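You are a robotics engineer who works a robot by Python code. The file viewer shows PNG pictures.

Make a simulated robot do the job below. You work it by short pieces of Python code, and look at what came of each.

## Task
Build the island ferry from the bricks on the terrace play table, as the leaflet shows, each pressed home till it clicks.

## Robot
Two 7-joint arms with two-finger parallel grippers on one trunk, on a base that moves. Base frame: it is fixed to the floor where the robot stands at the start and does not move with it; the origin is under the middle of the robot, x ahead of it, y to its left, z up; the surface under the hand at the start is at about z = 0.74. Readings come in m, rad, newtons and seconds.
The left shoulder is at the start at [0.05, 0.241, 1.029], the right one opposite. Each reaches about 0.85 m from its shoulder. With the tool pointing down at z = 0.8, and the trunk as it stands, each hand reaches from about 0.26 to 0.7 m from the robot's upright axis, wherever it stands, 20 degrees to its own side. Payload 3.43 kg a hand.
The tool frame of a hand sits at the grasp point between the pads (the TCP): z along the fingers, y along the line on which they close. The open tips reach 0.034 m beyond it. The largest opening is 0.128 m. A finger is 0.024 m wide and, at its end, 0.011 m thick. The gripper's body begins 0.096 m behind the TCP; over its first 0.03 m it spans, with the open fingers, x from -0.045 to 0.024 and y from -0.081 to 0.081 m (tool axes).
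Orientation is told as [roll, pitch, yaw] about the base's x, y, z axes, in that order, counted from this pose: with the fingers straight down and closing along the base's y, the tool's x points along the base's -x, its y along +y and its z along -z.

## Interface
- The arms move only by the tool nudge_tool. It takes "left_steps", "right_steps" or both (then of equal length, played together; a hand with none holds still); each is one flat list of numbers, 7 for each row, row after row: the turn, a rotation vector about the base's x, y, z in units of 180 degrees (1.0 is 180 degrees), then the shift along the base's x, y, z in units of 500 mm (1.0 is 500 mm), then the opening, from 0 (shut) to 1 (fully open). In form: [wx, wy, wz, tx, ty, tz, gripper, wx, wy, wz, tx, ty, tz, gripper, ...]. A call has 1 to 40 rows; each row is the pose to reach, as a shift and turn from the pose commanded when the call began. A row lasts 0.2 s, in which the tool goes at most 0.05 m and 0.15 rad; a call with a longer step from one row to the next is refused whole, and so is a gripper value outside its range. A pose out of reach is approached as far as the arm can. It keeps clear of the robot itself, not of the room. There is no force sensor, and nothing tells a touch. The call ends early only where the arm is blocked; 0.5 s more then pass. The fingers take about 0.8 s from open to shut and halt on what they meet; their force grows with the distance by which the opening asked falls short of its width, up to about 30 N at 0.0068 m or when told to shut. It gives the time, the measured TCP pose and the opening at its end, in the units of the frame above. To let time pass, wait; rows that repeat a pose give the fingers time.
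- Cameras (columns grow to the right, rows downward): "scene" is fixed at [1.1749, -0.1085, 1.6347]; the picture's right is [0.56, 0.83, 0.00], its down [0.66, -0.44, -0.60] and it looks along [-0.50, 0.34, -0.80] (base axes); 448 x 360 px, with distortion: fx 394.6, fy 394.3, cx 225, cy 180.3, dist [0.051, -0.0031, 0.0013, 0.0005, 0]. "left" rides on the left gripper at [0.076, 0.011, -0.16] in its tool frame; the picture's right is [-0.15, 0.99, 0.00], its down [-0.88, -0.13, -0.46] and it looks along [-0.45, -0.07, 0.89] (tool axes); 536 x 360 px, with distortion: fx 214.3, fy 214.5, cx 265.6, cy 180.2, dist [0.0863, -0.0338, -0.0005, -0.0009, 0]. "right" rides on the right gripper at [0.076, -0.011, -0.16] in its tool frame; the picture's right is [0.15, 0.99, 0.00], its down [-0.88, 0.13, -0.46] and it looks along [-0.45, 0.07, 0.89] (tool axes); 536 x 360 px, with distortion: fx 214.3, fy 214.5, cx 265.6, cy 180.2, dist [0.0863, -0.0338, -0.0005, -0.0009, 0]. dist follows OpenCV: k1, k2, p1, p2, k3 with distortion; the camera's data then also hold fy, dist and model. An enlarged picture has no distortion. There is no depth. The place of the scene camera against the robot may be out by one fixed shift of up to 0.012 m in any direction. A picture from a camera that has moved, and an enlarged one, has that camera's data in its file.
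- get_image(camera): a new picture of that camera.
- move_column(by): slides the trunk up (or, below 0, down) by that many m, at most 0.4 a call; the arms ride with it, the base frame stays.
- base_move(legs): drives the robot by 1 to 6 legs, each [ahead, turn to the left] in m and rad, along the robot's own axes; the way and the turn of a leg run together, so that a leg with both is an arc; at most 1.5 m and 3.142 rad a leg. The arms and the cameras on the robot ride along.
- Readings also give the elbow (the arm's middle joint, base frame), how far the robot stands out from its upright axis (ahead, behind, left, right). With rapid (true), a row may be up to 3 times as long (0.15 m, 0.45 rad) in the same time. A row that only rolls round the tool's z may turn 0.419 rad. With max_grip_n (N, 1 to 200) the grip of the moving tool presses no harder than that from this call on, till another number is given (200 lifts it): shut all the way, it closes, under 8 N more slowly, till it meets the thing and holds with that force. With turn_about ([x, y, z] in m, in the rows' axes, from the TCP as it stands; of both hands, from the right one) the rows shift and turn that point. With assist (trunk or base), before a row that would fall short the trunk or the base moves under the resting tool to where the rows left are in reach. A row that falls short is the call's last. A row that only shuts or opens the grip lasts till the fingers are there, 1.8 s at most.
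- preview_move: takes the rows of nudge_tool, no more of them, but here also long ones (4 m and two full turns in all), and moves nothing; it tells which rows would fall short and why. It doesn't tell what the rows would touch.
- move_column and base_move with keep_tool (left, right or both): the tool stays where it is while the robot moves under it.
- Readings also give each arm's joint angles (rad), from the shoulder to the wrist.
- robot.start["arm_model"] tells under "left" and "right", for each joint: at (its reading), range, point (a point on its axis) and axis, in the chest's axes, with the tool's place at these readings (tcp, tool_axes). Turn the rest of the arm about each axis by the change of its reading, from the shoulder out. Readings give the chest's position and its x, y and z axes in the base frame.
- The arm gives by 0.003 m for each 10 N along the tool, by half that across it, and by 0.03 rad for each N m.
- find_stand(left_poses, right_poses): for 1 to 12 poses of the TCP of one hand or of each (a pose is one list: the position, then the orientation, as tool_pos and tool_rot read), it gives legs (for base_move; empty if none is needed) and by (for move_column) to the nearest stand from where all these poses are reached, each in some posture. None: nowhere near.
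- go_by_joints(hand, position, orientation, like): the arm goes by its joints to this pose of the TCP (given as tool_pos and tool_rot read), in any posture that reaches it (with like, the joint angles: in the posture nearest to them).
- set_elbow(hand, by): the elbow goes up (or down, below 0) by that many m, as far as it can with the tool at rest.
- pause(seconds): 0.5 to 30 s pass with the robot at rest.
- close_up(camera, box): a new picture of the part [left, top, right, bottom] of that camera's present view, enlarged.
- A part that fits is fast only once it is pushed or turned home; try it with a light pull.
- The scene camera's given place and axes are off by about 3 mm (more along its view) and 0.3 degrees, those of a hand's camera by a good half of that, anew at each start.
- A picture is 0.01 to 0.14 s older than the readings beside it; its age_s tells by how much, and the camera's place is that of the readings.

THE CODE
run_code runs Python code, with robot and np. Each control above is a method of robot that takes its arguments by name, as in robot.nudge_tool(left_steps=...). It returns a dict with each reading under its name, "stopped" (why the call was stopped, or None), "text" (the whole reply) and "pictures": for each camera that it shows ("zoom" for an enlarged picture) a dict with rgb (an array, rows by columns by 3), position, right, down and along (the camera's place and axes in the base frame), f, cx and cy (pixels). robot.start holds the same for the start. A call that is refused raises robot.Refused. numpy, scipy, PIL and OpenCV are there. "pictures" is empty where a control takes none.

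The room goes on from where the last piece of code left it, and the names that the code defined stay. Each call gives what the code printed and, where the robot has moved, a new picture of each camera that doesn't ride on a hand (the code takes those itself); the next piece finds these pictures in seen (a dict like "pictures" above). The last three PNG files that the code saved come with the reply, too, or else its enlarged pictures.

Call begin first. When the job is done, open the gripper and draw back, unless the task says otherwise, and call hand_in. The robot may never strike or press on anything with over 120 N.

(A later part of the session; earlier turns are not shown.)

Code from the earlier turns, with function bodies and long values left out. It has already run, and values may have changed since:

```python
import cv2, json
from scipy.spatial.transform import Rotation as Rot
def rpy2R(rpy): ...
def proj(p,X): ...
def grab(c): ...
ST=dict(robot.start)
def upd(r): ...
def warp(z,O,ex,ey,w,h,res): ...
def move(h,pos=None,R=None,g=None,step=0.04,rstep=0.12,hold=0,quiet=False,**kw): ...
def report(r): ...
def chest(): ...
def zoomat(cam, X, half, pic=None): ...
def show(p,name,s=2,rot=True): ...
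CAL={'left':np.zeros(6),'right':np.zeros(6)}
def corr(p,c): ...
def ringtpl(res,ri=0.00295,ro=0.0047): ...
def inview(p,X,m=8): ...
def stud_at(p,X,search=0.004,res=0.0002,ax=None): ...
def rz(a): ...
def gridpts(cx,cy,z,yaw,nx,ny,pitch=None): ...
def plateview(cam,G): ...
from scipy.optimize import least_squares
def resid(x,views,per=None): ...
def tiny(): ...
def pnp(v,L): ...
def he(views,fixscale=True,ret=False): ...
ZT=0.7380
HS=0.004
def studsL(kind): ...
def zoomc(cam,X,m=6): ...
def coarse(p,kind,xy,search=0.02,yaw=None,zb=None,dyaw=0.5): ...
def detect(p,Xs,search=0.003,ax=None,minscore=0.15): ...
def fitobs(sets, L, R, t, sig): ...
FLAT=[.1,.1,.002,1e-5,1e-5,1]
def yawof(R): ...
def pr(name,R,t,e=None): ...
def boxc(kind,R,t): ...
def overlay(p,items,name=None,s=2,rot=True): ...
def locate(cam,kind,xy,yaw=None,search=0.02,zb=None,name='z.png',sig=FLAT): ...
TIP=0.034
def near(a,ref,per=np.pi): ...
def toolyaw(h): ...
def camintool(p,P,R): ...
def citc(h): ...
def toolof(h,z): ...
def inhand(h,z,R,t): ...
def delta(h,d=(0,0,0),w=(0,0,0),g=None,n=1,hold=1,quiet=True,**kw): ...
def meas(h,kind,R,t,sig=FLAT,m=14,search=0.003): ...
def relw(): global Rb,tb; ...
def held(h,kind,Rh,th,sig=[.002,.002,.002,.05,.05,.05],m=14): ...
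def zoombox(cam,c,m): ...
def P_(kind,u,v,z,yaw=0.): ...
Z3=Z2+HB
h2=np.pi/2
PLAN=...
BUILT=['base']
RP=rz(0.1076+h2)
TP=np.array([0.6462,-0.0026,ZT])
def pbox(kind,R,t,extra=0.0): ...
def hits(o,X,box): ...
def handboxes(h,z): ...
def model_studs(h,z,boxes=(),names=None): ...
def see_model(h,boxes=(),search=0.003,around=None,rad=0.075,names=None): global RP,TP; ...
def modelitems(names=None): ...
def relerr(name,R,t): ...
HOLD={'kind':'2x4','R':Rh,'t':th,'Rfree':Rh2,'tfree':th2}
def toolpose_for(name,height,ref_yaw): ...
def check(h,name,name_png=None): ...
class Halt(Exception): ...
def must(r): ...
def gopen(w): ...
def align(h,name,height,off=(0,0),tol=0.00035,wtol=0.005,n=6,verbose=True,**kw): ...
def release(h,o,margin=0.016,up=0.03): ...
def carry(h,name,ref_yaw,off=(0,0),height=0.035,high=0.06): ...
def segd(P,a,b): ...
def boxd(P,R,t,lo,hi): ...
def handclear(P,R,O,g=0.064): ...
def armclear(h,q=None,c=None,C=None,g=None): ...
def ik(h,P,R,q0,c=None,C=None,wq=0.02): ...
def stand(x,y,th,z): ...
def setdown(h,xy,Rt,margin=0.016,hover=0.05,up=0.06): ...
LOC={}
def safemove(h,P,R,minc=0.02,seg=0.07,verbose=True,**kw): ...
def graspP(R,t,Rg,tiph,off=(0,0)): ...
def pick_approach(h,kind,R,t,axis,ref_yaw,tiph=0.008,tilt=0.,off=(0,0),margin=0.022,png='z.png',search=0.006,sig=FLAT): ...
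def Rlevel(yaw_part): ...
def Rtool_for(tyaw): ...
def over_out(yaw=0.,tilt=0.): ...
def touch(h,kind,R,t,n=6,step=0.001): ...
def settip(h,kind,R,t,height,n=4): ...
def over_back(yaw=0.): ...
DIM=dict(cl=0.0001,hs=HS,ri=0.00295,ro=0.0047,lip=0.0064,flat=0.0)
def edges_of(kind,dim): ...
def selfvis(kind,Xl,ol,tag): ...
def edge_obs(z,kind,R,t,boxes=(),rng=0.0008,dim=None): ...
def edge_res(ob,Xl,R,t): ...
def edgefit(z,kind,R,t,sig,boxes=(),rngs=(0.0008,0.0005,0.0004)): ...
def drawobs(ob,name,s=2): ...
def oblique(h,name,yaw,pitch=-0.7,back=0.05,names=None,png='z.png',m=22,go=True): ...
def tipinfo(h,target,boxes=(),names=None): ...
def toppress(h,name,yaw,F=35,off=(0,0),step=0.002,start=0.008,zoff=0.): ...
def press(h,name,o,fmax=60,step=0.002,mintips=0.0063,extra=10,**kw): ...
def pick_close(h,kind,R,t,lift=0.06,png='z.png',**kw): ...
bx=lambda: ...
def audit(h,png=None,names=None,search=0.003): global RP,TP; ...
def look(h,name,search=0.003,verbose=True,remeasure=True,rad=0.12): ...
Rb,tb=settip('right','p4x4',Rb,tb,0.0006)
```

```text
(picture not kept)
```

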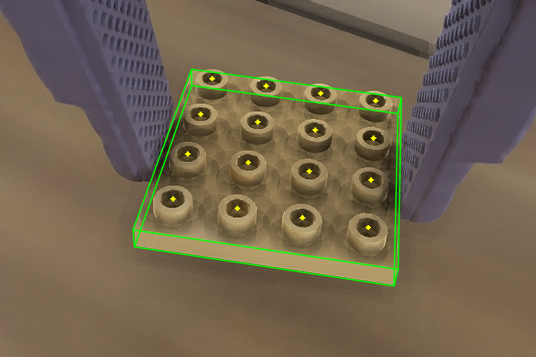

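```python
tiny()
delta('right',[0,0,0.02])
safemove('right',[0.81,0.10,0.84],Rtool_for(0),verbose=False,step=0.03)
R_,t_,z=setdown('right',[0.82,0.08],Rtool_for(0.0))
Rb,tb=pick_approach('right','p4x4',R_,t_,'y',-1.57,tiph=0.003,png=None)
Rb,tb=settip('right','p4x4',Rb,tb,0.0007)
pick_close('right','p4x4',Rb,tb,png=None)
safemove('right',[0.77,0.05,0.89],Rtool_for(-1.5),verbose=False)
o=carry('right','t2',-1.46,off=(0.002,0),height=0.018,high=0.05)
o=align('right','t2',0.008,off=(0.0015,0),tol=0.0008,n=2)
o=align('right','t2',0.007,off=(0.0003,0),tol=0.0004,wtol=0.004)
o=look('right','t2')
z=zoomc('right',boxc('p4x4',o['R'],o['t']),25);overlay(z,modelitems(['t1','w5']),'z.png',1.0);
```

```text
set down p4x4 t [820.53  81.1  739.87] rpy [-0.     -0.      1.5636] n 16 med 0.031 max 0.05
right [0.8202, 0.0819, 0.8269] [0.0, 0.003, -1.578] q [1.037, 0.92, -0.887, 1.082, -1.958, 1.628, -1.031] elbow [0.5539, -0.0559, 1.0584] clear [0.337 0.228 0.186 0.425 0.16  0.123]
before closing t [-0.09 -0.51 36.91] rpy [-3.1406 -0.0015  0.0018] n 16 med 0.032 max 0.08
part [819.3  81.5 737.7] clear [0.331 0.273 0.237 0.429 0.161 0.124] q [0.965, 0.885, -0.909, 1.014, -1.97, 1.513, -1.061]
tip height 0.74
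closed gap 0.0629 t [ 0.01 -0.08 35.62] rpy [ 3.1414 -0.002   0.0024] n 16 med 0.043 max 0.13
change on lifting: mm [ 0.03  0.01 -0.04] mrad [-0.4  0.4 -1.1] gap 0.0629
lifted t [-0.06 -0.09 35.73] rpy [ 3.1415 -0.0026  0.0028] n 16 med 0.036 max 0.13
t2 d(mm) [ 3.05 -1.15 48.66] w(mrad) [ 1.9 -2.1  6.6] tips 50.39 | model n 23/24 med 0.07 z 738.7 | held n 16 med 0.03 inhand [-0.05 -0.06 35.72]
NOT aligned 2 t2 d [ 0.96 -0.51 18.62] w [ 1.6 -2.5 -2.6] inhand [-0.06 -0.06 35.76]
aligned 1 t2 d [1.74 0.29 8.13] w [ 2.6 -2.2 -2.7] inhand [-0.07 -0.07 35.76]
aligned 1 t2 d [-0.16 -0.29  7.18] w [ 0.9 -1.7 -1.7] inhand [-0.07 -0.06 35.75]
t2 d(mm) [-0.22 -0.25  7.04] w(mrad) [ 0.6 -2.  -1.8] tips 8.80 | model n 23/23 med 0.08 z 738.0 | held n 16 med 0.04 inhand [-0.07 -0.06 35.76]
at 781 s; pictures: scene, t.png, z.png
```

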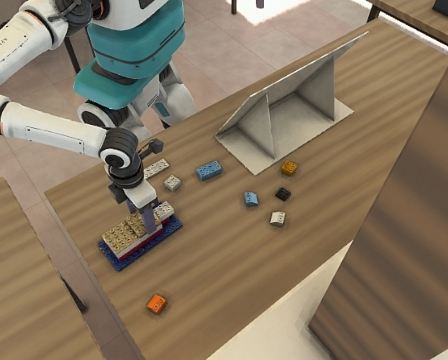

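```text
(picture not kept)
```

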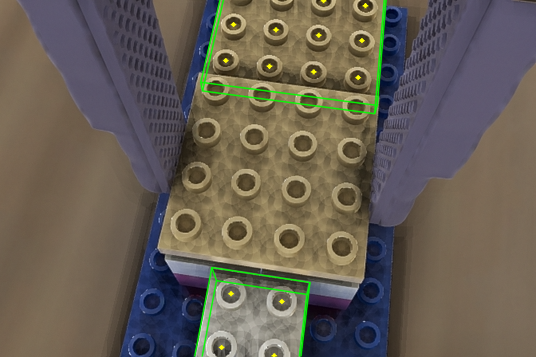

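```python
tiny()
delta('right',RP@np.array([0.0005,0.0001,0]));o=look('right','t2')
o=press('right','t2',o,fmax=78,mintips=-0.001,step=0.0025)
release('right',o);BUILT.append('t2')
delta('right',[0,0,0.02])
safemove('right',[0.60,-0.005,0.865],rpy2R([0,-0.45,0.11]),verbose=False,g=1.0)
audit('right','z.png')
```

```text
t2 d(mm) [0.38 0.39 7.17] w(mrad) [ 1.5 -2.3 -2.9] tips 8.92 | model n 26/27 med 0.13 z 737.7 | held n 16 med 0.03 inhand [-0.06 -0.06 35.75]
t2 d(mm) [0.25 0.4  4.94] w(mrad) [ 1.6 -2.6 -2. ] tips 6.70 | model n 23/23 med 0.12 z 738.9 | held n 16 med 0.03 inhand [-0.07 -0.06 35.76]
3N:3.50(-0.2,-0.2) 11N:3.25(-0.2,-0.2) 19N:3.04(-0.3,-0.2) 27N:3.00(-0.2,-0.2) 35N:2.87(-0.2,-0.2) 43N:2.78(-0.2,-0.2) 51N:2.74(-0.2,-0.2) 58N:2.50(-0.2,-0.2) 57N:0.18(-0.2,-0.2) 65N:0.09(-0.2,-0.2)
home end w [-6.   8.8 -0.6] tips 1.31 inhand [-0.14 -0.12 35.23]
base:+0.00(n15,0.06) w5:+0.22(n5,0.05) t1:+0.32(n13,0.06) t2:+0.59(n16,0.05)
at 795 s; pictures: scene, t.png, z.png
```

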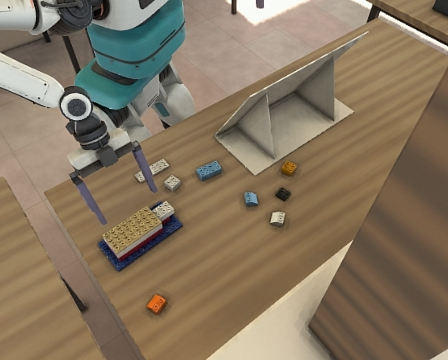

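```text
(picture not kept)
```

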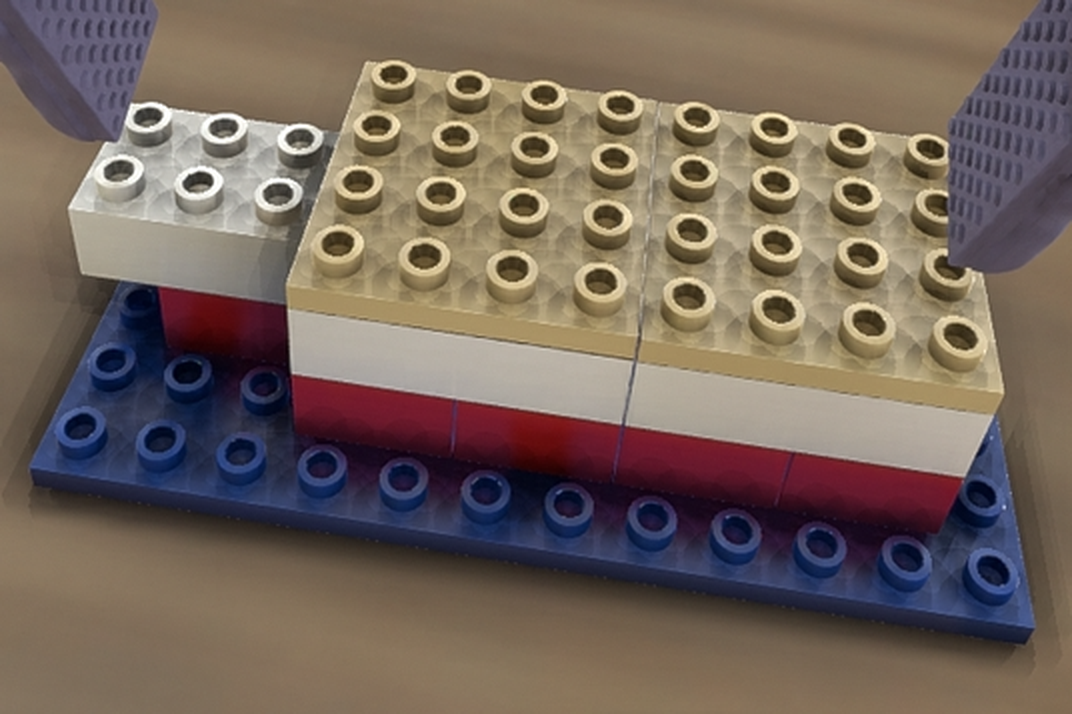

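```python
tiny()
safemove('right',[0.63,0.01,0.89],rpy2R([0,0,0.11]),verbose=False)
toppress('right','t2',0.11,F=76,step=0.003)
safemove('right',[0.60,-0.005,0.865],rpy2R([0,-0.45,0.11]),verbose=False,g=1.0)
audit('right')
z=zoomc('right',[RP@np.array([x,0.032,Z3])+TP for x in(-0.05,0.05)],12);show(z,'z.png',2)
```

```text
start [ 0.07 -0.32  7.65] 34
-0N:4.51 1N:1.89 11N:1.84 20N:1.76 30N:1.78 40N:1.75 50N:1.77 60N:1.70 69N:1.42 79N:1.23 xy [ 0.4 -0.4]
base:+0.00(n16,0.04) w5:+0.19(n6,0.02) t1:+0.28(n13,0.13) t2:+0.18(n16,0.03)
at 809 s; pictures: scene, t.png, z.png
```

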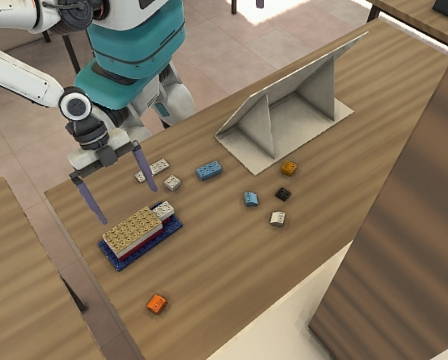

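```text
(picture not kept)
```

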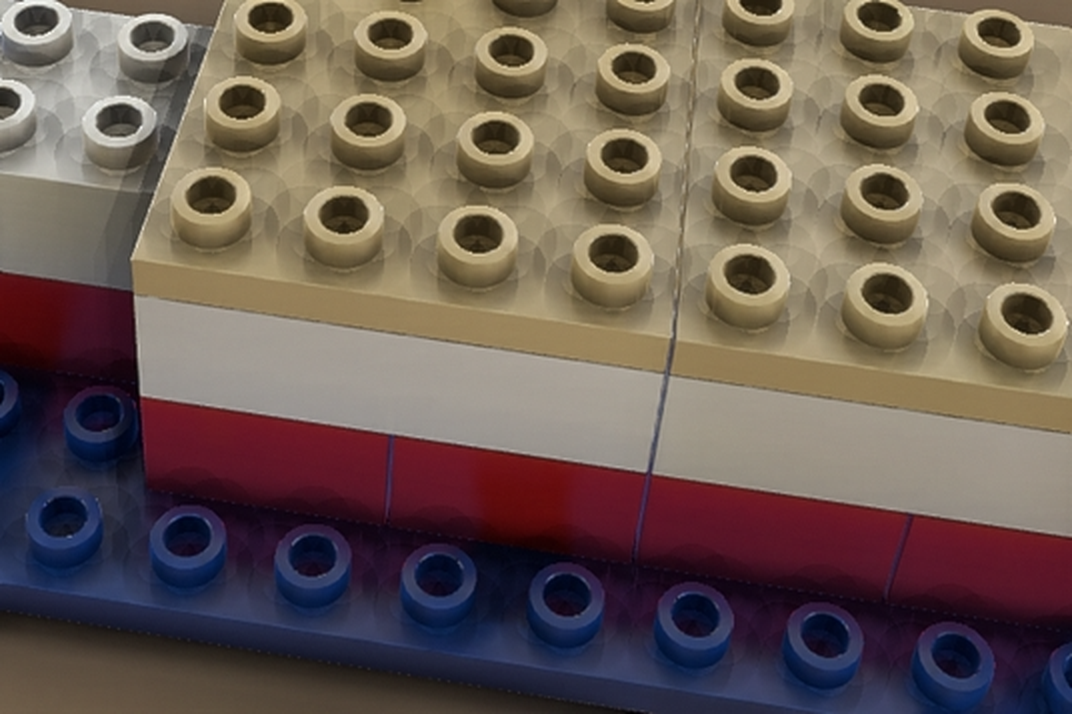

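```python
tiny()
safemove('right',[0.64,-0.04,0.89],rpy2R([0,0,0.11]),verbose=False)
toppress('right','t1',0.11,F=78,step=0.003)
safemove('right',[0.60,-0.025,0.865],rpy2R([0,-0.45,0.11]),verbose=False,g=1.0)
audit('right')
z=zoomc('right',[RP@np.array([x,0.032,Z3])+TP for x in(-0.08,0.02)],8);show(z,'z.png',2)
```

```text
start [0.05 0.24 8.47] 22
2N:6.12 2N:2.98 8N:1.86 18N:1.81 28N:1.85 38N:1.78 48N:1.79 57N:1.49 66N:1.40 76N:1.34 86N:1.39 xy [-0.2 -0.1]
base:+0.00(n16,0.05) w5:+0.16(n4,0.03) t1:+0.06(n16,0.05) t2:+0.11(n16,0.04)
at 824 s; pictures: scene, t.png, z.png
```

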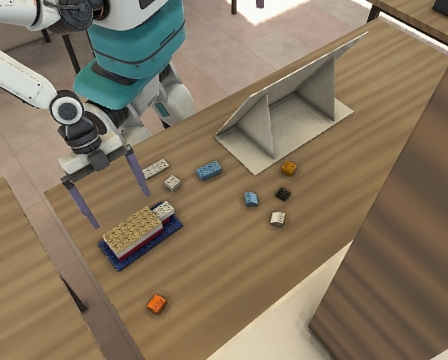

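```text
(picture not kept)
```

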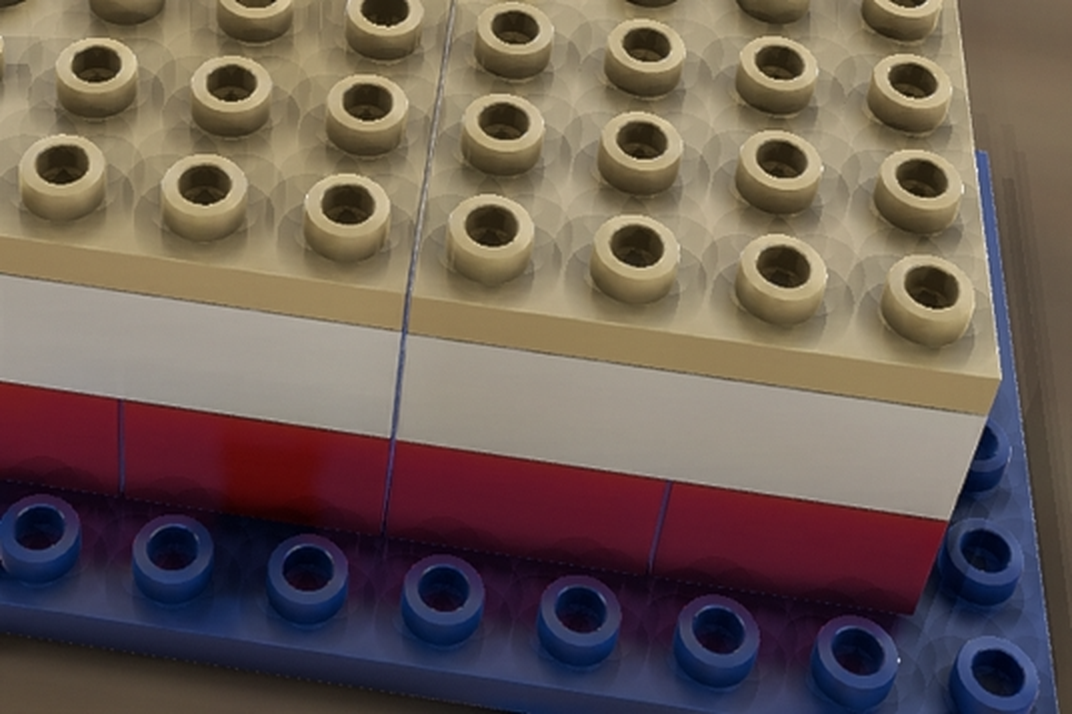

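```python
tiny()
safemove('right',[0.74,0.18,0.89],rpy2R([0,0,-1.0]),verbose=False)
safemove('right',[0.80,0.30,0.83],rpy2R([0,0,-2.3]))
def locate_slope(h,xy,search=0.02):
    z=zoomc(h,[[xy[0]+a*0.04,xy[1]+b*0.04,ZT+0.02] for a in(-1,1) for b in(-1,1)],2)
    L=studsL('slope');res=0.0004;n=int(0.04/res);hw=n*res
    O=np.array([xy[0]-hw,xy[1]-hw,ZT+L[0,2]])
    im=warp(z,O,np.array([1.,0,0]),np.array([0,1.,0]),2*hw,2*hw,res).astype(np.float32)
    g=np.log(im.max(2)*0.5+im.mean(2)*0.5+12);c=cv2.filter2D(g,-1,ringtpl(res));c[cv2.erode((im.max(2)>0).astype(np.uint8),np.ones((27,27)))==0]=0
    pts=[]
    for k in range(2):
        j,i=np.unravel_index(c.argmax(),c.shape);pts.append(O+[i*res,j*res,0]);print('peak',round(float(c.max()),2),end=' ');cv2.circle(c,(int(i),int(j)),25,0,-1)
    print('dist',np.linalg.norm(pts[0]-pts[1]))
    m=(pts[0]+pts[1])/2;a=np.arctan2(*(pts[1]-pts[0])[[1,0]])-h2;out=[]
    for aa in(a,a+np.pi):
        R=rz(aa);t=m-R@L.mean(0);out.append((R,t))
    return out,z
cands,z=locate_slope('right',[0.803,0.307])
z=zoomc('right',boxc('slope',*cands[0]).tolist()+boxc('slope',*cands[1]).tolist(),4)
overlay(z,[('slope',)+cands[0]],'z.png',1.6);print([(round(yawof(R),3),t) for R,t in cands])
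```

```text
right [0.8005, 0.299, 0.8288] [0.004, -0.005, -2.305] q [1.178, 0.417, -0.923, 0.855, -2.159, 1.672, -0.058] elbow [0.5731, 0.1003, 1.0446] clear [0.19  0.111 0.089 0.393 0.167 0.124]
peak 0.52 peak 0.48 dist 0.01562049935181328
[(np.float64(0.695), array([0.8181, 0.3177, 0.738 ])), (np.float64(-2.447), array([0.8059, 0.3075, 0.738 ]))]
at 832 s; pictures: scene, t.png, z.png
```

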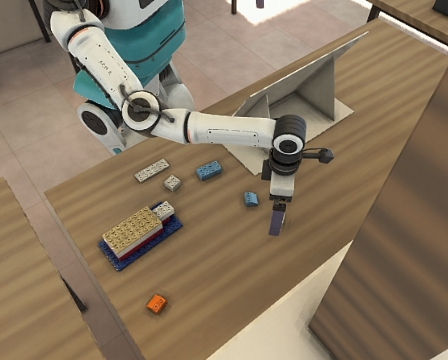

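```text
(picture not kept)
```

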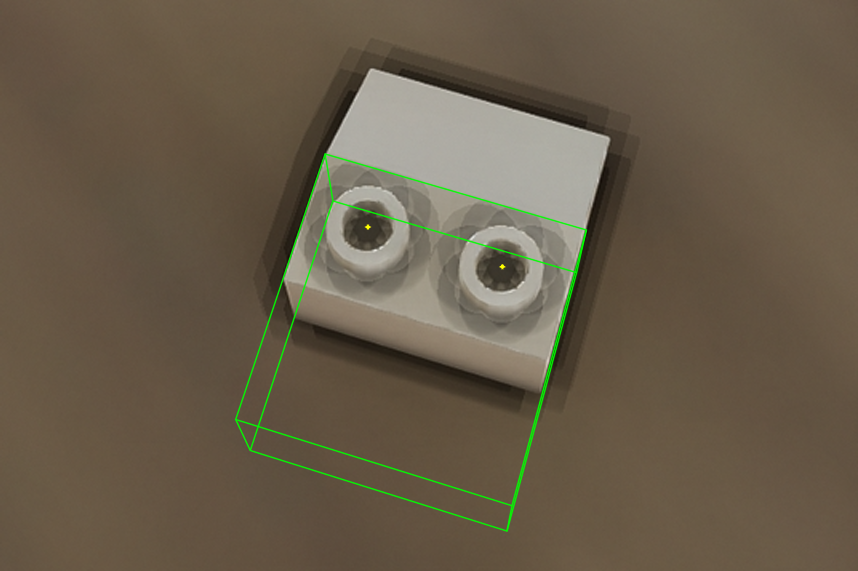

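```python
tiny()
R_,t_=cands[1]
def fitdims(zs,kind,R,t,keys):
    dim=dict(DIM);x=np.r_[np.zeros(4),[dim[k] for k in keys]]
    def mk(x): return rz(x[3])@R,t+x[:3],{**DIM,**dict(zip(keys,x[4:]))}
    for rng in(0.0012,0.0008,0.0005,0.0004):
        R2,t2,dim=mk(x);DIM0=dict(DIM);DIM.update(dim)
        obs=[edge_obs(z,kind,R2,t2,handboxes('right',z),rng,dim) for z in zs];n0=len(edges_of(kind,dim)[0]);DIM.update(DIM0)
        X0,_,_=edges_of(kind,dim);J=[]
        for k in keys:
            X1=edges_of(kind,{**dim,k:dim[k]+1e-7})[0];J.append((X1-X0)/1e-7 if len(X1)==len(X0) else 0*X0)
        xk=x[4:].copy()
        def f(x):
            R2,t2,_=mk(x);Xl=X0+sum(j*(a-b) for j,a,b in zip(J,x[4:],xk))
            e=np.concatenate([edge_res(ob,Xl,R2,t2) for ob in obs])/0.0001
            return np.r_[np.sign(e)*np.sqrt(np.log1p(e**2))*0.6,x[2]/0.001]
        x=least_squares(f,x,x_scale=1e-3).x
    return mk(x)+(obs,)
z=zoomc('right',boxc('slope',R_,t_),6)
R2,t2,dim,obs=fitdims([z],'slope',R_,t_,['hs','lip','flat','ro','ri']);pr('slope',R2,t2);print({k:round(v*1000,2) for k,v in dim.items()})
drawobs(obs[0],'z.png',1.6)
```

```text
slope t [805.67 307.21 737.81] rpy [ 0.      0.     -2.4509] 
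{'cl': 0.1, 'hs': np.float64(1.65), 'ri': np.float64(2.53), 'ro': np.float64(5.11), 'lip': np.float64(6.57), 'flat': np.float64(-0.28)}
at 832 s; pictures: t.png, z.png
```

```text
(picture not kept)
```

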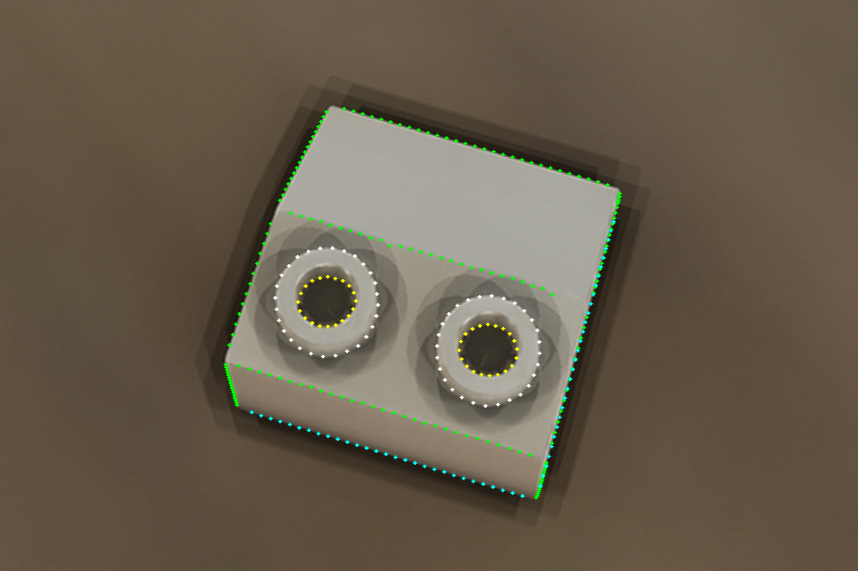

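```python
tiny()
_selfvis0=globals().get('_selfvis0',selfvis)
def selfvis(kind,Xl,ol,tag):
    vis=_selfvis0(kind,Xl,ol,tag);S=studsL(kind)
    k=np.linalg.norm(Xl[:,None,:2]-S[None,:,:2],axis=2).argmin(1)
    n=Xl[:,:2]-S[k,:2];n/=np.linalg.norm(n,axis=1)[:,None]+1e-9
    v=ol[:2]-Xl[:,:2];v/=np.linalg.norm(v,axis=1)[:,None];dt=(n*v).sum(1)
    return vis&~((tag==4)&(dt>0.0))&~((tag==3)&(dt<0.0))
R2,t2,dim,obs=fitdims([z],'slope',R_,t_,['hs','lip','ro','ri','cl']);pr('slope',R2,t2);print({k:round(float(v)*1000,2) for k,v in dim.items()})
drawobs(obs[0],'z1.png',1.3)
```

```text
slope t [805.74 307.27 737.86] rpy [ 0.      0.     -2.4509] 
{'cl': 0.14, 'hs': 3.41, 'ri': 2.83, 'ro': 4.78, 'lip': 6.94, 'flat': 0.0}
at 832 s; pictures: t.png, z1.png
```

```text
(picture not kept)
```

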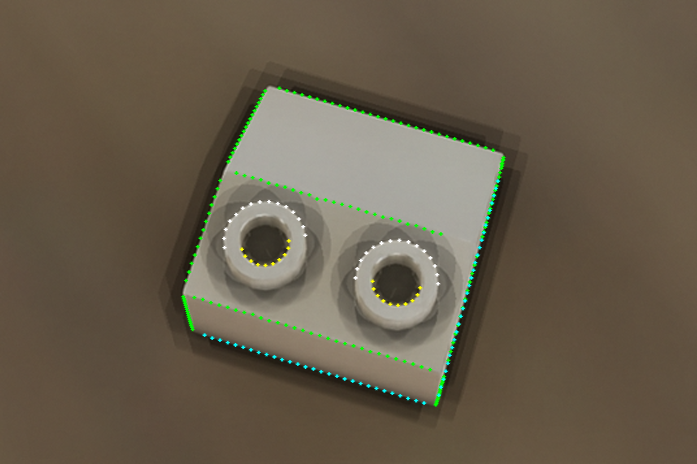

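```python
tiny()
DIM.update(cl=0.00012,hs=0.0038,ri=0.0029,ro=0.00475,lip=0.0067)
SMALL=('slope','2x2','p2x2')
def meas(h,kind,R,t,sig=FLAT,m=14,search=0.003):
    L=studsL(kind);z=zoomc(h,boxc(kind,R,t),m)
    obs=detect(z,L@R.T+t,search)
    if kind in SMALL:
        s0=np.array(sig,float);s0[2]=min(s0[2],0.0007);s0[3:5]=np.minimum(s0[3:5],0.003);s0[5]=min(s0[5],0.02)
        R,t,e=fitobs([(z,obs)],L,R,t,s0)
        R,t,e,ob=edgefit(z,kind,R,t,sig,handboxes(h,z))
    else: R,t,e=fitobs([(z,obs)],L,R,t,sig)
    return R,t,e,z
_held0=globals().get('_held0',held)
def held(h,kind,Rh,th,sig=[.002,.002,.002,.05,.05,.05],m=14):
    if kind not in SMALL: return _held0(h,kind,Rh,th,sig,m)
    s0=np.array(sig,float);s0[2]=min(s0[2],0.001);s0[3:5]=np.minimum(s0[3:5],0.003);s0[5]=min(s0[5],0.005)
    _,_,e,z,R,t=_held0(h,kind,Rh,th,s0,min(m,14))
    R,t,e,ob=edgefit(z,kind,R,t,sig,handboxes(h,z));LAST['ob']=ob
    return inhand(h,z,R,t)+(e,z,R,t)
LAST={}
Rb,tb=pick_approach('right','slope',R2,t2,'y',-2.45,tiph=0.006,png=None,off=(-0.001,0))
pick_close('right','slope',Rb,tb,png=None);drawobs(LAST['ob'],'z.png',1.3)
```

```text
right [0.8069, 0.3077, 0.8279] [0.002, 0.002, -2.451] q [1.197, 0.375, -0.916, 0.78, -2.176, 1.649, 0.063] elbow [0.5768, 0.1145, 1.0491] clear [0.178 0.106 0.096 0.393 0.162 0.113]
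before closing t [-0.76 -0.04 40.16] rpy [-3.1345  0.0012 -3.1394] n 261 med 0.064 max 0.31
part [806.5 309.  738.2] clear [0.167 0.094 0.112 0.399 0.16  0.112] q [1.152, 0.335, -0.937, 0.668, -2.18, 1.536, 0.014]
closed gap 0.0309 t [-0.97  0.07 40.7 ] rpy [-3.134   0.0012  3.141 ] n 203 med 0.062 max 0.34
change on lifting: mm [-0.08 -0.    0.33] mrad [0.9 4.4 0.1] gap 0.0309
lifted t [-1.09  0.03 40.89] rpy [-3.134   0.0018 -3.1387] n 203 med 0.062 max 0.26
at 841 s; pictures: scene, t.png, z.png
```

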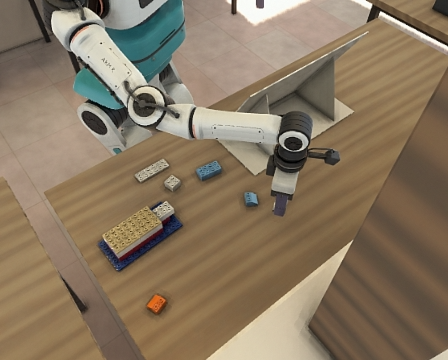

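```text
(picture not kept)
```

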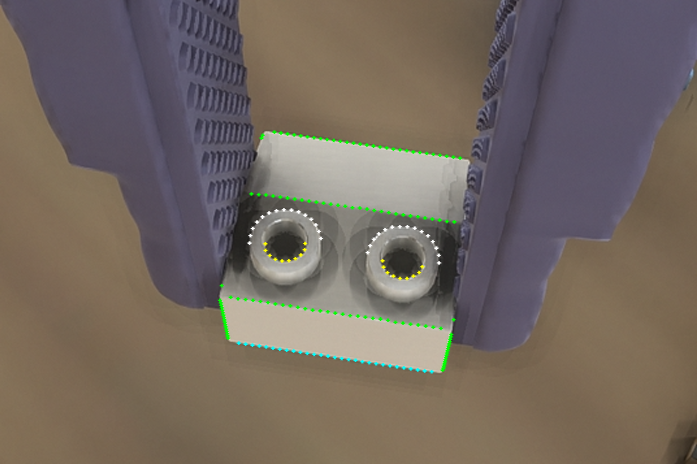

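```python
tiny()
BIAS=0.0
safemove('right',[0.73,0.16,0.90],Rtool_for(-3.6),verbose=False)
o=carry('right','ws',-4.6,off=(0.002,0),height=0.018,high=0.05)
o=align('right','ws',0.013,off=(0.0015,0),tol=0.0008,n=2)
o=align('right','ws',0.007,off=(0.0005,0),tol=0.0004)
o=look('right','ws');print(ST['right_joint angles'])
z=zoomc('right',boxc('slope',o['R'],o['t']),30);overlay(z,modelitems(['t2','w5']),'z.png',1.0);
```

```text
ws d(mm) [ 0.71 -2.01 51.55] w(mrad) [7.2 0.5 3.7] tips 58.25 | model n 35/36 med 0.12 z 738.2 | held n 203 med 0.03 inhand [-0.99  0.04 40.7 ]
aligned 2 ws d [ 1.91 -0.32 18.65] w [ 0.1 -4.3 -3. ] inhand [-0.94  0.04 40.62]
aligned 1 ws d [ 1.55  0.38 12.74] w [ 0.1  4.3 -1.3] inhand [-0.92  0.04 40.55]
NOT aligned 6 ws d [-0.04  0.64  6.69] w [ 2.2 -3.6  3. ] inhand [-1.04  0.05 40.75]
ws d(mm) [-0.11  0.58  6.88] w(mrad) [ 2.1 -4.3  3. ] tips 13.60 | model n 24/24 med 0.11 z 736.5 | held n 203 med 0.06 inhand [-1.03  0.05 40.72]
[0.599, 1.471, -0.808, 2.009, -1.737, 1.414, 2.457]
at 853 s; pictures: scene, t.png, z.png
```

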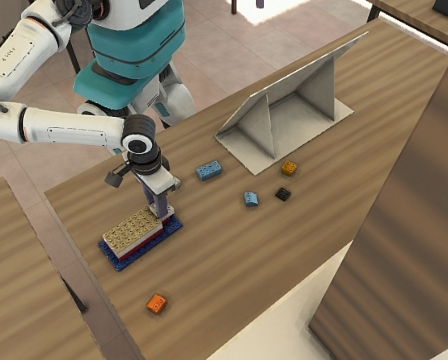

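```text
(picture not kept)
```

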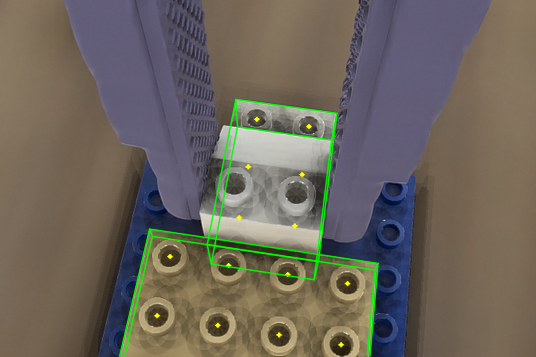

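```python
tiny()
delta('right',RP@np.array([0.0005,-0.0005,0]));o=look('right','ws')
delta('right',RP@np.array([0.0004-o['d'][0],-o['d'][1],0])*0.5+[0,0,-0.0012]);o=look('right','ws')
if np.abs(o['d'][:2]).max()<0.0009:
    o=press('right','ws',o,fmax=36,mintips=None,step=0.0015,extra=20)
    z=zoomc('right',boxc('slope',o['R'],o['t']),20);show(z,'z.png',1.0)
```

```text
ws d(mm) [0.56 0.07 6.6 ] w(mrad) [ 2.9 -1.5  3.1] tips 13.28 | model n 24/24 med 0.09 z 737.1 | held n 203 med 0.06 inhand [-0.99  0.04 40.68]
ws d(mm) [ 0.67 -0.1   5.68] w(mrad) [ 2.5 -2.7  2.3] tips 12.36 | model n 24/24 med 0.10 z 738.4 | held n 203 med 0.06 inhand [-0.99  0.04 40.67]
ws d(mm) [ 0.77 -0.11  4.49] w(mrad) [ 3.2 -3.1  2.5] tips 11.22 | model n 24/24 med 0.09 z 737.5 | held n 203 med 0.06 inhand [-1.03  0.05 40.72]
-0N:3.10(0.7,0.1) 4N:2.71(0.7,0.2) 8N:2.47(0.6,0.1) 12N:2.37(0.6,0.1) 16N:2.10(0.6,0.1) 13N:-0.09(0.5,0.1) 17N:-0.38(0.5,0.1) 22N:-0.36(0.5,0.1) 27N:-0.30(0.4,0.1)
home end w [ 0.8 -0.8  3.4] tips 6.27 inhand [-0.94  0.04 40.57]
at 859 s; pictures: scene, t.png, z.png
```

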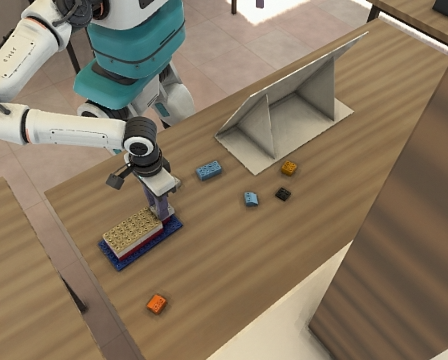

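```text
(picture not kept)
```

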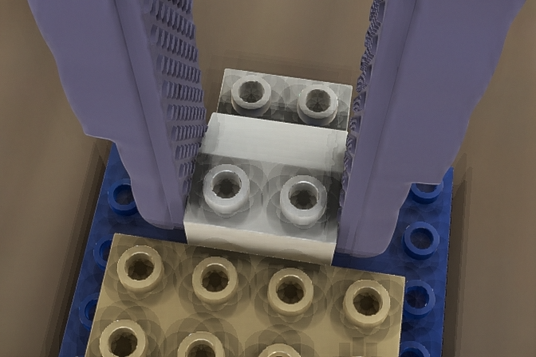

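```python
tiny()
release('right',o);BUILT.append('ws')
delta('right',[0,0,0.03])
safemove('right',[0.63,0.05,0.90],rpy2R([0,0,-3.0]),verbose=False)
safemove('right',[0.62,0.03,0.90],rpy2R([0,0,-1.3]),verbose=False)
safemove('right',[0.61,0.02,0.875],rpy2R([0,-0.42,0.11]),verbose=False,g=1.0)
audit('right')
z=zoomc('right',[RP@np.array([x,0.016,Z3+0.005])+TP for x in(0.02,0.095)],12);show(z,'z1.png',1.5)
safemove('right',[0.55,0.14,0.86],rpy2R([0,0,-1.3]),verbose=False)
R_,t_,z=locate('right','2x2',[0.55,0.137],name='z.png');LOC['w22']=(R_,t_)
```

```text
base:+0.00(n15,0.04) w5:+0.28(n1,0.05) t1:+0.05(n12,0.05) t2:+0.16(n16,0.02) ws:+0.20(n2,0.05)
2x2 (score 0.60) t [554.05 139.22 738.91] rpy [-0.     0.     0.295] n 4 med 0.034 max 0.05
at 880 s; pictures: scene, t.png, z1.png, z.png
```

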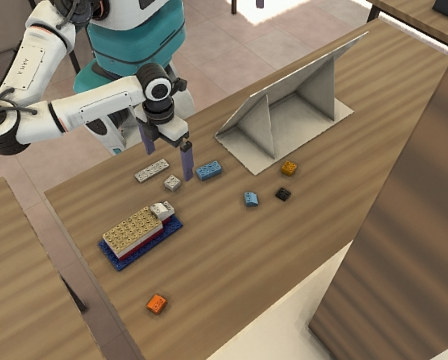

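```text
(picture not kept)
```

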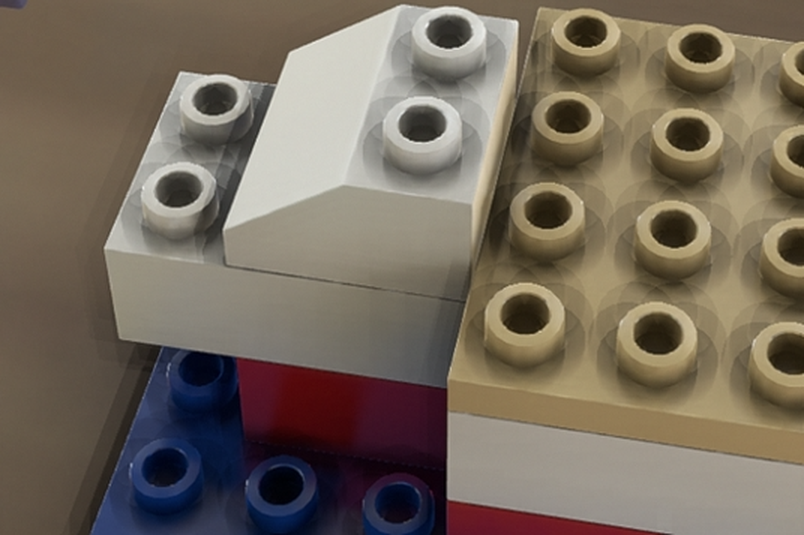

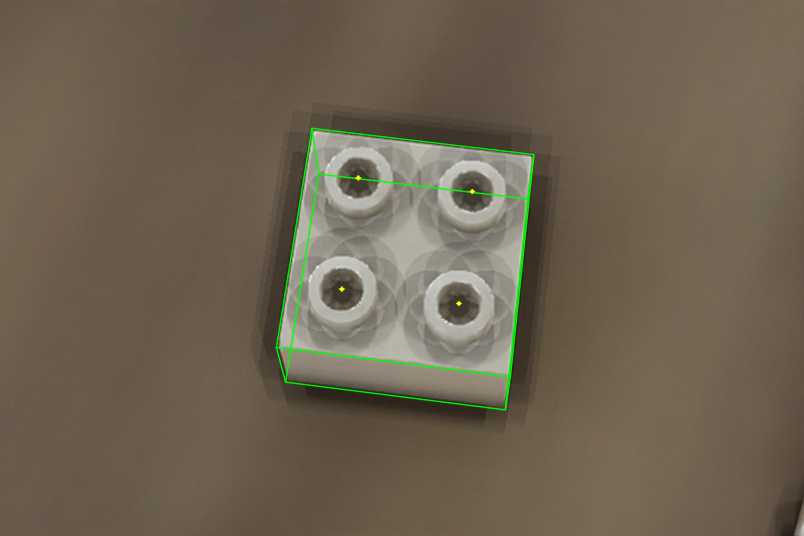

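```python
tiny()
Rb,tb=pick_approach('right','2x2',*LOC['w22'],'y',-2.85,tiph=0.009,png=None)
pick_close('right','2x2',Rb,tb,png=None,lift=0.08)
safemove('right',[0.59,0.10,0.91],Rtool_for(-3.7),verbose=False)
o=carry('right','w6',-4.6,off=(-0.002,0),height=0.024,high=0.05)
o=align('right','w6',0.008,off=(-0.002,0),tol=0.0008,n=2)
o=align('right','w6',0.007,off=(-0.0002,0),tol=0.0005)
o=look('right','w6')
z=zoomc('right',boxc('2x2',o['R'],o['t']),30);overlay(z,modelitems(['t2']),'z.png',1.0);
```

```text
right [0.5549, 0.1398, 0.8274] [0.002, 0.001, -2.851] q [0.565, 1.255, -0.777, 2.285, -1.895, 1.607, 1.108] elbow [0.4825, -0.1524, 1.0584] clear [0.389 0.173 0.104 0.497 0.424 0.369]
before closing t [ 0.58 -0.22 43.05] rpy [-3.1386  0.0001  0.0031] n 280 med 0.079 max 0.44
part [552.9 139.3 738.5] clear [0.389 0.164 0.109 0.506 0.424 0.37 ] q [0.482, 1.225, -0.84, 2.227, -2.016, 1.508, 1.079]
closed gap 0.0305 t [ 0.45 -0.07 43.29] rpy [-3.1384  0.0002  0.0024] n 225 med 0.059 max 0.26
change on lifting: mm [-0.08  0.03  0.44] mrad [ 0.2 10.5 -0.7] gap 0.0305
lifted t [ 0.25 -0.05 43.63] rpy [-3.1384  0.0004  0.0027] n 225 med 0.040 max 0.31
w6 d(mm) [-1.29 -0.91 47.86] w(mrad) [ 2.6 -0.3  5.1] tips 57.43 | model n 36/36 med 0.07 z 737.9 | held n 224 med 0.04 inhand [ 0.29 -0.05 43.57]
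aligned 1 w6 d [-2.12  0.03 24.13] w [ 1.1  0.7 -0.8] inhand [ 0.38 -0.07 43.32]
aligned 1 w6 d [-2.11  0.41  7.14] w [ 0.9  2.5 -0.3] inhand [ 0.4  -0.06 43.35]
aligned 4 w6 d [-0.57 -0.27  7.29] w [ 0.9 -0.2 -0.7] inhand [ 0.4  -0.06 43.33]
w6 d(mm) [-0.58 -0.26  7.32] w(mrad) [ 0.9 -0.1 -0.7] tips 16.64 | model n 24/24 med 0.08 z 737.4 | held n 225 med 0.04 inhand [ 0.41 -0.06 43.32]
at 901 s; pictures: scene, t.png, z.png
```

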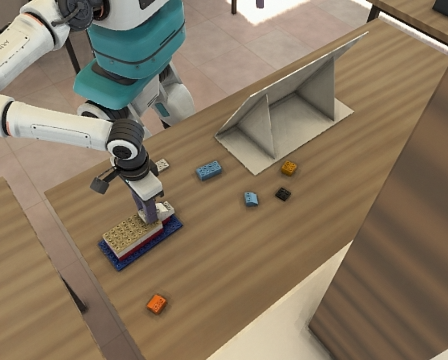

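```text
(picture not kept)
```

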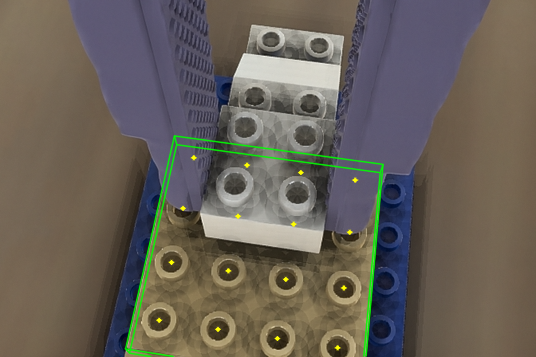

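```python
tiny()
BIAS=0.0003
o=align('right','w6',0.0065,off=(-0.0001,0),tol=0.0004,n=4)
assert np.abs(o['exy']).max()<0.0008
o=press('right','w6',o,fmax=40,step=0.0015,extra=24)
assert o['home']
release('right',o);BUILT.append('w6')
delta('right',[0,0,0.03])
safemove('right',[0.58,0.19,0.89],rpy2R([0,0,-4.65]),verbose=False)
safemove('right',[0.57,0.235,0.85],rpy2R([0,0,-4.75]))
R_,t_,z=locate('right','2x4',[0.57,0.247],name='z.png');LOC['lb']=(R_,t_)
```

```text
NOT aligned 4 w6 d [-0.08  0.48  6.22] w [ 1.8  0.6 -0.7] inhand [ 0.4  -0.06 43.34]
w6 d(mm) [-0.13  0.6   4.78] w(mrad) [-0.2 -0.5 -0.3] tips 14.13 | model n 24/24 med 0.08 z 737.0 | held n 225 med 0.04 inhand [ 0.39 -0.06 43.35]
1N:3.72(-0.1,0.7) 3N:2.92(0.5,0.0) 7N:2.60(0.5,0.0) 11N:2.39(0.5,-0.0) 16N:2.14(0.5,0.0) 12N:-0.40(0.6,0.1) 16N:-0.99(0.6,0.1) 20N:-1.03(0.6,0.1) 25N:-1.00(0.6,0.1) 30N:-1.01(0.6,0.1)
home end w [-0.4  2.9 -0.9] tips 8.46 inhand [ 0.32 -0.04 43.47]
right [0.5719, 0.2339, 0.8473] [0.006, -0.011, 1.535] q [0.621, 0.749, -0.625, 2.103, -2.068, 2.005, 3.016] elbow [0.51, -0.038, 0.9607] clear [0.32  0.096 0.062 0.465 0.396 0.357]
2x4 (score 0.60) t [573.81 246.73 736.44] rpy [0.     0.     1.4905] n 8 med 0.027 max 0.04
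at 915 s; pictures: scene, t.png, z.png
```

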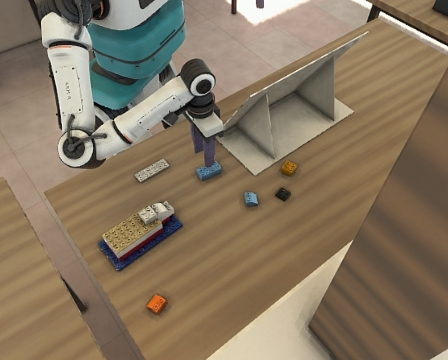

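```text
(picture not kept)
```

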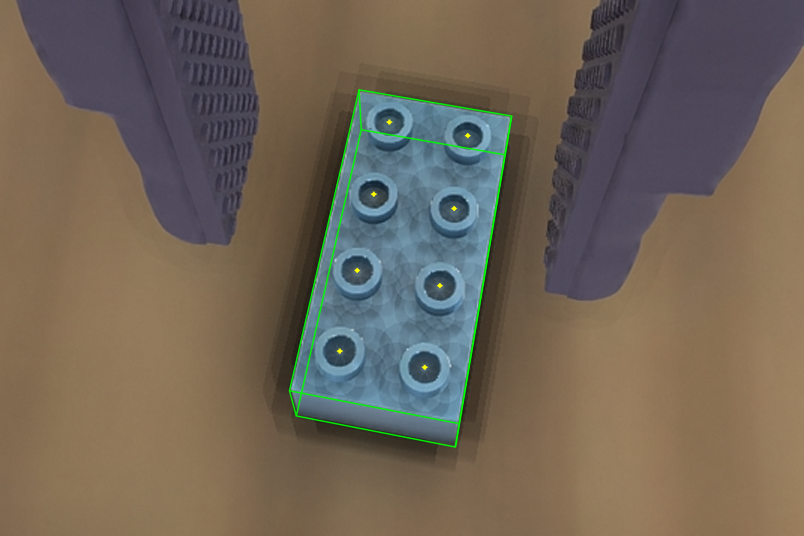

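```python
tiny()
must(move('right',[0.58,0.17,0.86],rpy2R([0,0,-4.2])))
safemove('right',[0.60,0.12,0.90],rpy2R([0,0,-2.5]))
r=upd(robot.set_elbow(hand='right',by=0.12));report(r);print(r['right_joint angles'],r['right_elbow'])
for st in [(0.1256,0.2586,0.489,1.14),(0.012,0.198,0.489,1.14),(0.05,0.22,0.2,1.14),(0.05,0.22,0.0,1.14)]:
    c,C=stand(*st)
    for q3 in(-1.0,-1.6,-2.1):
        q,e1,e2=ik('right',np.array([0.574,0.247,0.781]),rpy2R([0,0,0]),[1.4,0.8,q3,1.8,-1.7,1.4,-1.5],c,C)
        print(st,np.round(q,2),round(e1,4),'q7 at +1.49:',round(q[6]-1.49,2),' at -4.79:',round(q[6]+4.79,2))
```

```text
right pos [0.5779 0.1695 0.8633] rot [-0.004  0.     2.084] gap 0.0465 stopped None
right [0.5994, 0.1196, 0.9017] [0.0, 0.004, -2.503] q [0.759, 1.311, -0.698, 2.173, -1.686, 1.738, 0.621] elbow [0.4916, -0.154, 1.0873] clear [0.38  0.165 0.089 0.477 0.383 0.327]
[2.384, 1.283, -2.525, 2.171, -1.487, 1.323, 0.63] [0.493, -0.1497, 1.2103]
(0.1256, 0.2586, 0.489, 1.14) [ 1.07  0.91 -1.39  2.01 -1.93  1.5  -1.57] 0.0 q7 at +1.49: -3.06  at -4.79: 3.22
(0.1256, 0.2586, 0.489, 1.14) [ 1.32  0.92 -1.69  2.01 -1.85  1.35 -1.52] 0.0 q7 at +1.49: -3.01  at -4.79: 3.27
(0.1256, 0.2586, 0.489, 1.14) [ 1.53  0.89 -1.94  2.01 -1.78  1.22 -1.49] 0.0 q7 at +1.49: -2.98  at -4.79: 3.3
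(0.012, 0.198, 0.489, 1.14) [ 1.18  0.66 -1.37  1.45 -1.87  1.49 -1.88] 0.0 q7 at +1.49: -3.37  at -4.79: 2.91
(0.012, 0.198, 0.489, 1.14) [ 1.36  0.67 -1.64  1.45 -1.72  1.35 -1.85] 0.0 q7 at +1.49: -3.34  at -4.79: 2.94
(0.012, 0.198, 0.489, 1.14) [ 1.5   0.64 -1.86  1.45 -1.59  1.24 -1.84] 0.0 q7 at +1.49: -3.33  at -4.79: 2.95
(0.05, 0.22, 0.2, 1.14) [ 1.23  0.31 -1.44  1.3  -1.89  1.51 -1.96] 0.0 q7 at +1.49: -3.45  at -4.79: 2.83
(0.05, 0.22, 0.2, 1.14) [ 1.36  0.31 -1.65  1.3  -1.73  1.38 -1.92] 0.0 q7 at +1.49: -3.41  at -4.79: 2.87
(0.05, 0.22, 0.2, 1.14) [ 1.47  0.29 -1.82  1.3  -1.59  1.28 -1.92] 0.0 q7 at +1.49: -3.41  at -4.79: 2.87
(0.05, 0.22, 0.0, 1.14) [ 1.26 -0.02 -1.47  0.99 -1.89  1.49 -2.13] 0.0 q7 at +1.49: -3.62  at -4.79: 2.66
(0.05, 0.22, 0.0, 1.14) [ 1.36 -0.02 -1.65  0.99 -1.71  1.39 -2.11] 0.0 q7 at +1.49: -3.6  at -4.79: 2.68
(0.05, 0.22, 0.0, 1.14) [ 1.43 -0.03 -1.8   0.99 -1.57  1.31 -2.11] 0.0 q7 at +1.49: -3.6  at -4.79: 2.68
at 924 s; pictures: scene, t.png
```

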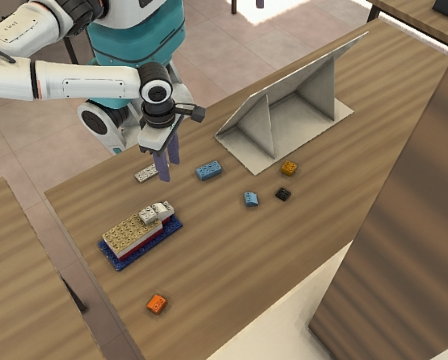

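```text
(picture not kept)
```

```python
tiny()
r=upd(robot.set_elbow(hand='right',by=-0.06));report(r)
r=upd(robot.base_move(legs=[[-0.16,0]],keep_tool='right'));report(r);print(r['robot x, y, heading'],r['right_tool_pos'],r['stopped'],r['right_joint angles'])
safemove('right',[0.58,0.17,0.88],rpy2R([0,0,-4.0]),verbose=False)
Rb,tb=pick_approach('right','2x4',*LOC['lb'],'y',-4.79,tiph=0.009,png=None)
pick_close('right','2x4',Rb,tb,png=None,lift=0.06)
safemove('right',[0.60,0.13,0.915],Rtool_for(-4.6),verbose=False)
o=carry('right','lb',-4.6,off=(-0.002,0),height=0.028,high=0.055)
o=align('right','lb',0.008,off=(-0.002,0),tol=0.0008,n=2)
o=align('right','lb',0.007,off=(-0.0002,0),tol=0.0005)
o=look('right','lb')
z=zoomc('right',boxc('2x4',o['R'],o['t']),30);overlay(z,modelitems(['t1','w6']),'z.png',1.0);
```

```text
[-0.0167, 0.1826, 0.487] [0.5985, 0.1197, 0.9007] None [1.688, 0.948, -1.775, 1.497, -1.496, 1.468, 0.394]
right [0.5744, 0.2468, 0.827] [-0.002, -0.001, 1.491] q [1.552, 0.592, -1.827, 1.312, -1.518, 1.307, 2.857] elbow [0.4541, -0.0209, 1.1388] clear [0.36  0.072 0.044 0.527 0.395 0.353]
before closing t [ 0.07  0.1  42.89] rpy [-3.1403 -0.003  -3.1371] n 8 med 0.026 max 0.05
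part [573.2 246.8 738.7] clear [0.349 0.059 0.04  0.526 0.397 0.356] q [1.471, 0.567, -1.845, 1.265, -1.555, 1.23, 2.845]
closed gap 0.0305 t [ 0.02 -0.1  42.67] rpy [-3.1404 -0.0028 -3.1375] n 8 med 0.037 max 0.12
change on lifting: mm [ 0.05 -0.07 -0.09] mrad [ 3.3 -0.1  0.6] gap 0.0305
lifted t [-0.06 -0.1  42.84] rpy [-3.1403 -0.0025 -3.1366] n 8 med 0.064 max 0.10
lb d(mm) [-3.23 -0.66 52.75] w(mrad) [-1.5  0.1 -1.5] tips 61.47 | model n 18/18 med 0.08 z 737.9 | held n 8 med 0.05 inhand [-0.01 -0.1  42.72]
aligned 1 lb d [-2.07 -0.33 28.5 ] w [-2.2  2.6 -1.4] inhand [-0.02 -0.1  42.73]
aligned 1 lb d [-1.75  0.14  7.75] w [-0.8  4.2 -1.7] inhand [-0.   -0.09 42.68]
aligned 1 lb d [ 0.23 -0.49  7.01] w [-1.3  3.  -0.9] inhand [ 0.   -0.09 42.69]
lb d(mm) [ 0.26 -0.49  7.  ] w(mrad) [-1.5  3.9 -1. ] tips 15.69 | model n 20/20 med 0.07 z 737.4 | held n 8 med 0.05 inhand [-0.   -0.09 42.69]
at 950 s; pictures: scene, t.png, z.png
```

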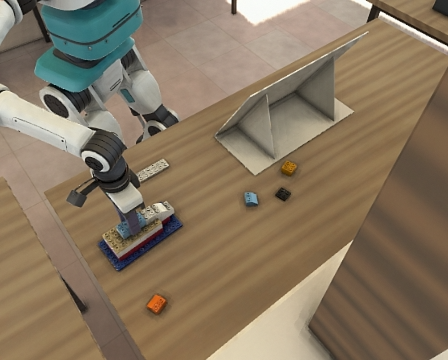

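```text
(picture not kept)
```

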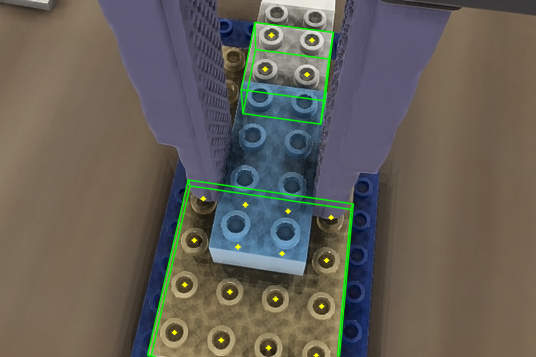

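```python
tiny()
delta('right',RP@np.array([0,0.0003,0]))
o=press('right','lb',o,fmax=55,extra=20)
assert o['home']
release('right',o);BUILT.append('lb')
delta('right',[0,0,0.02])
safemove('right',[0.64,-0.01,0.90],rpy2R([0,0,-3.03]),verbose=False)
toppress('right','lb',-3.03,F=45,step=0.003)
toppress('right','w6',-3.03,F=28,step=0.003)
safemove('right',[0.62,0.0,0.91],rpy2R([0,0,-1.4]),verbose=False)
safemove('right',[0.59,-0.005,0.875],rpy2R([0,-0.55,0.11]),verbose=False,g=1.0)
audit('right','z.png')
```

```text
lb d(mm) [0.32 0.01 5.39] w(mrad) [-2.8  3.1 -1.6] tips 14.11 | model n 20/20 med 0.08 z 737.8 | held n 8 med 0.05 inhand [-0.01 -0.09 42.72]
3N:3.89(-0.0,0.1) 9N:3.76(-0.0,0.1) 15N:3.59(-0.1,0.1) 21N:3.40(-0.1,0.1) 28N:3.34(-0.1,0.1) 34N:3.21(-0.1,0.1) 40N:3.02(-0.0,0.1) 38N:0.44(-0.1,0.0) 45N:0.51(-0.1,0.0) 51N:0.38(-0.0,0.0)
home end w [-4.7  1.5 -0.1] tips 9.04 inhand [ 0.01 -0.07 42.67]
start [ 0.08 -0.67  7.37] 27
0N:4.40 1N:1.62 11N:1.58 21N:1.62 31N:1.60 41N:1.58 51N:1.56 xy [ 0.  -0.6]
start [-0.67 -0.23  8.53] 29
-0N:5.48 -1N:2.34 7N:1.51 16N:1.47 26N:1.47 36N:1.44 xy [0.1 0.2]
base:+0.00(n17,0.05) w5:+0.18(n1,0.03) t1:+0.17(n8,0.06) t2:+0.15(n4,0.01) ws:+0.19(n2,0.04) w6:+0.24(n4,0.05) lb:+0.09(n8,0.04)
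at 993 s; pictures: scene, t.png, z.png
```

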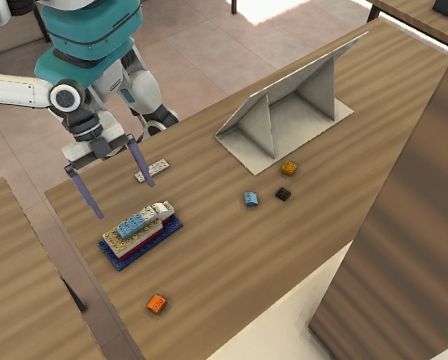

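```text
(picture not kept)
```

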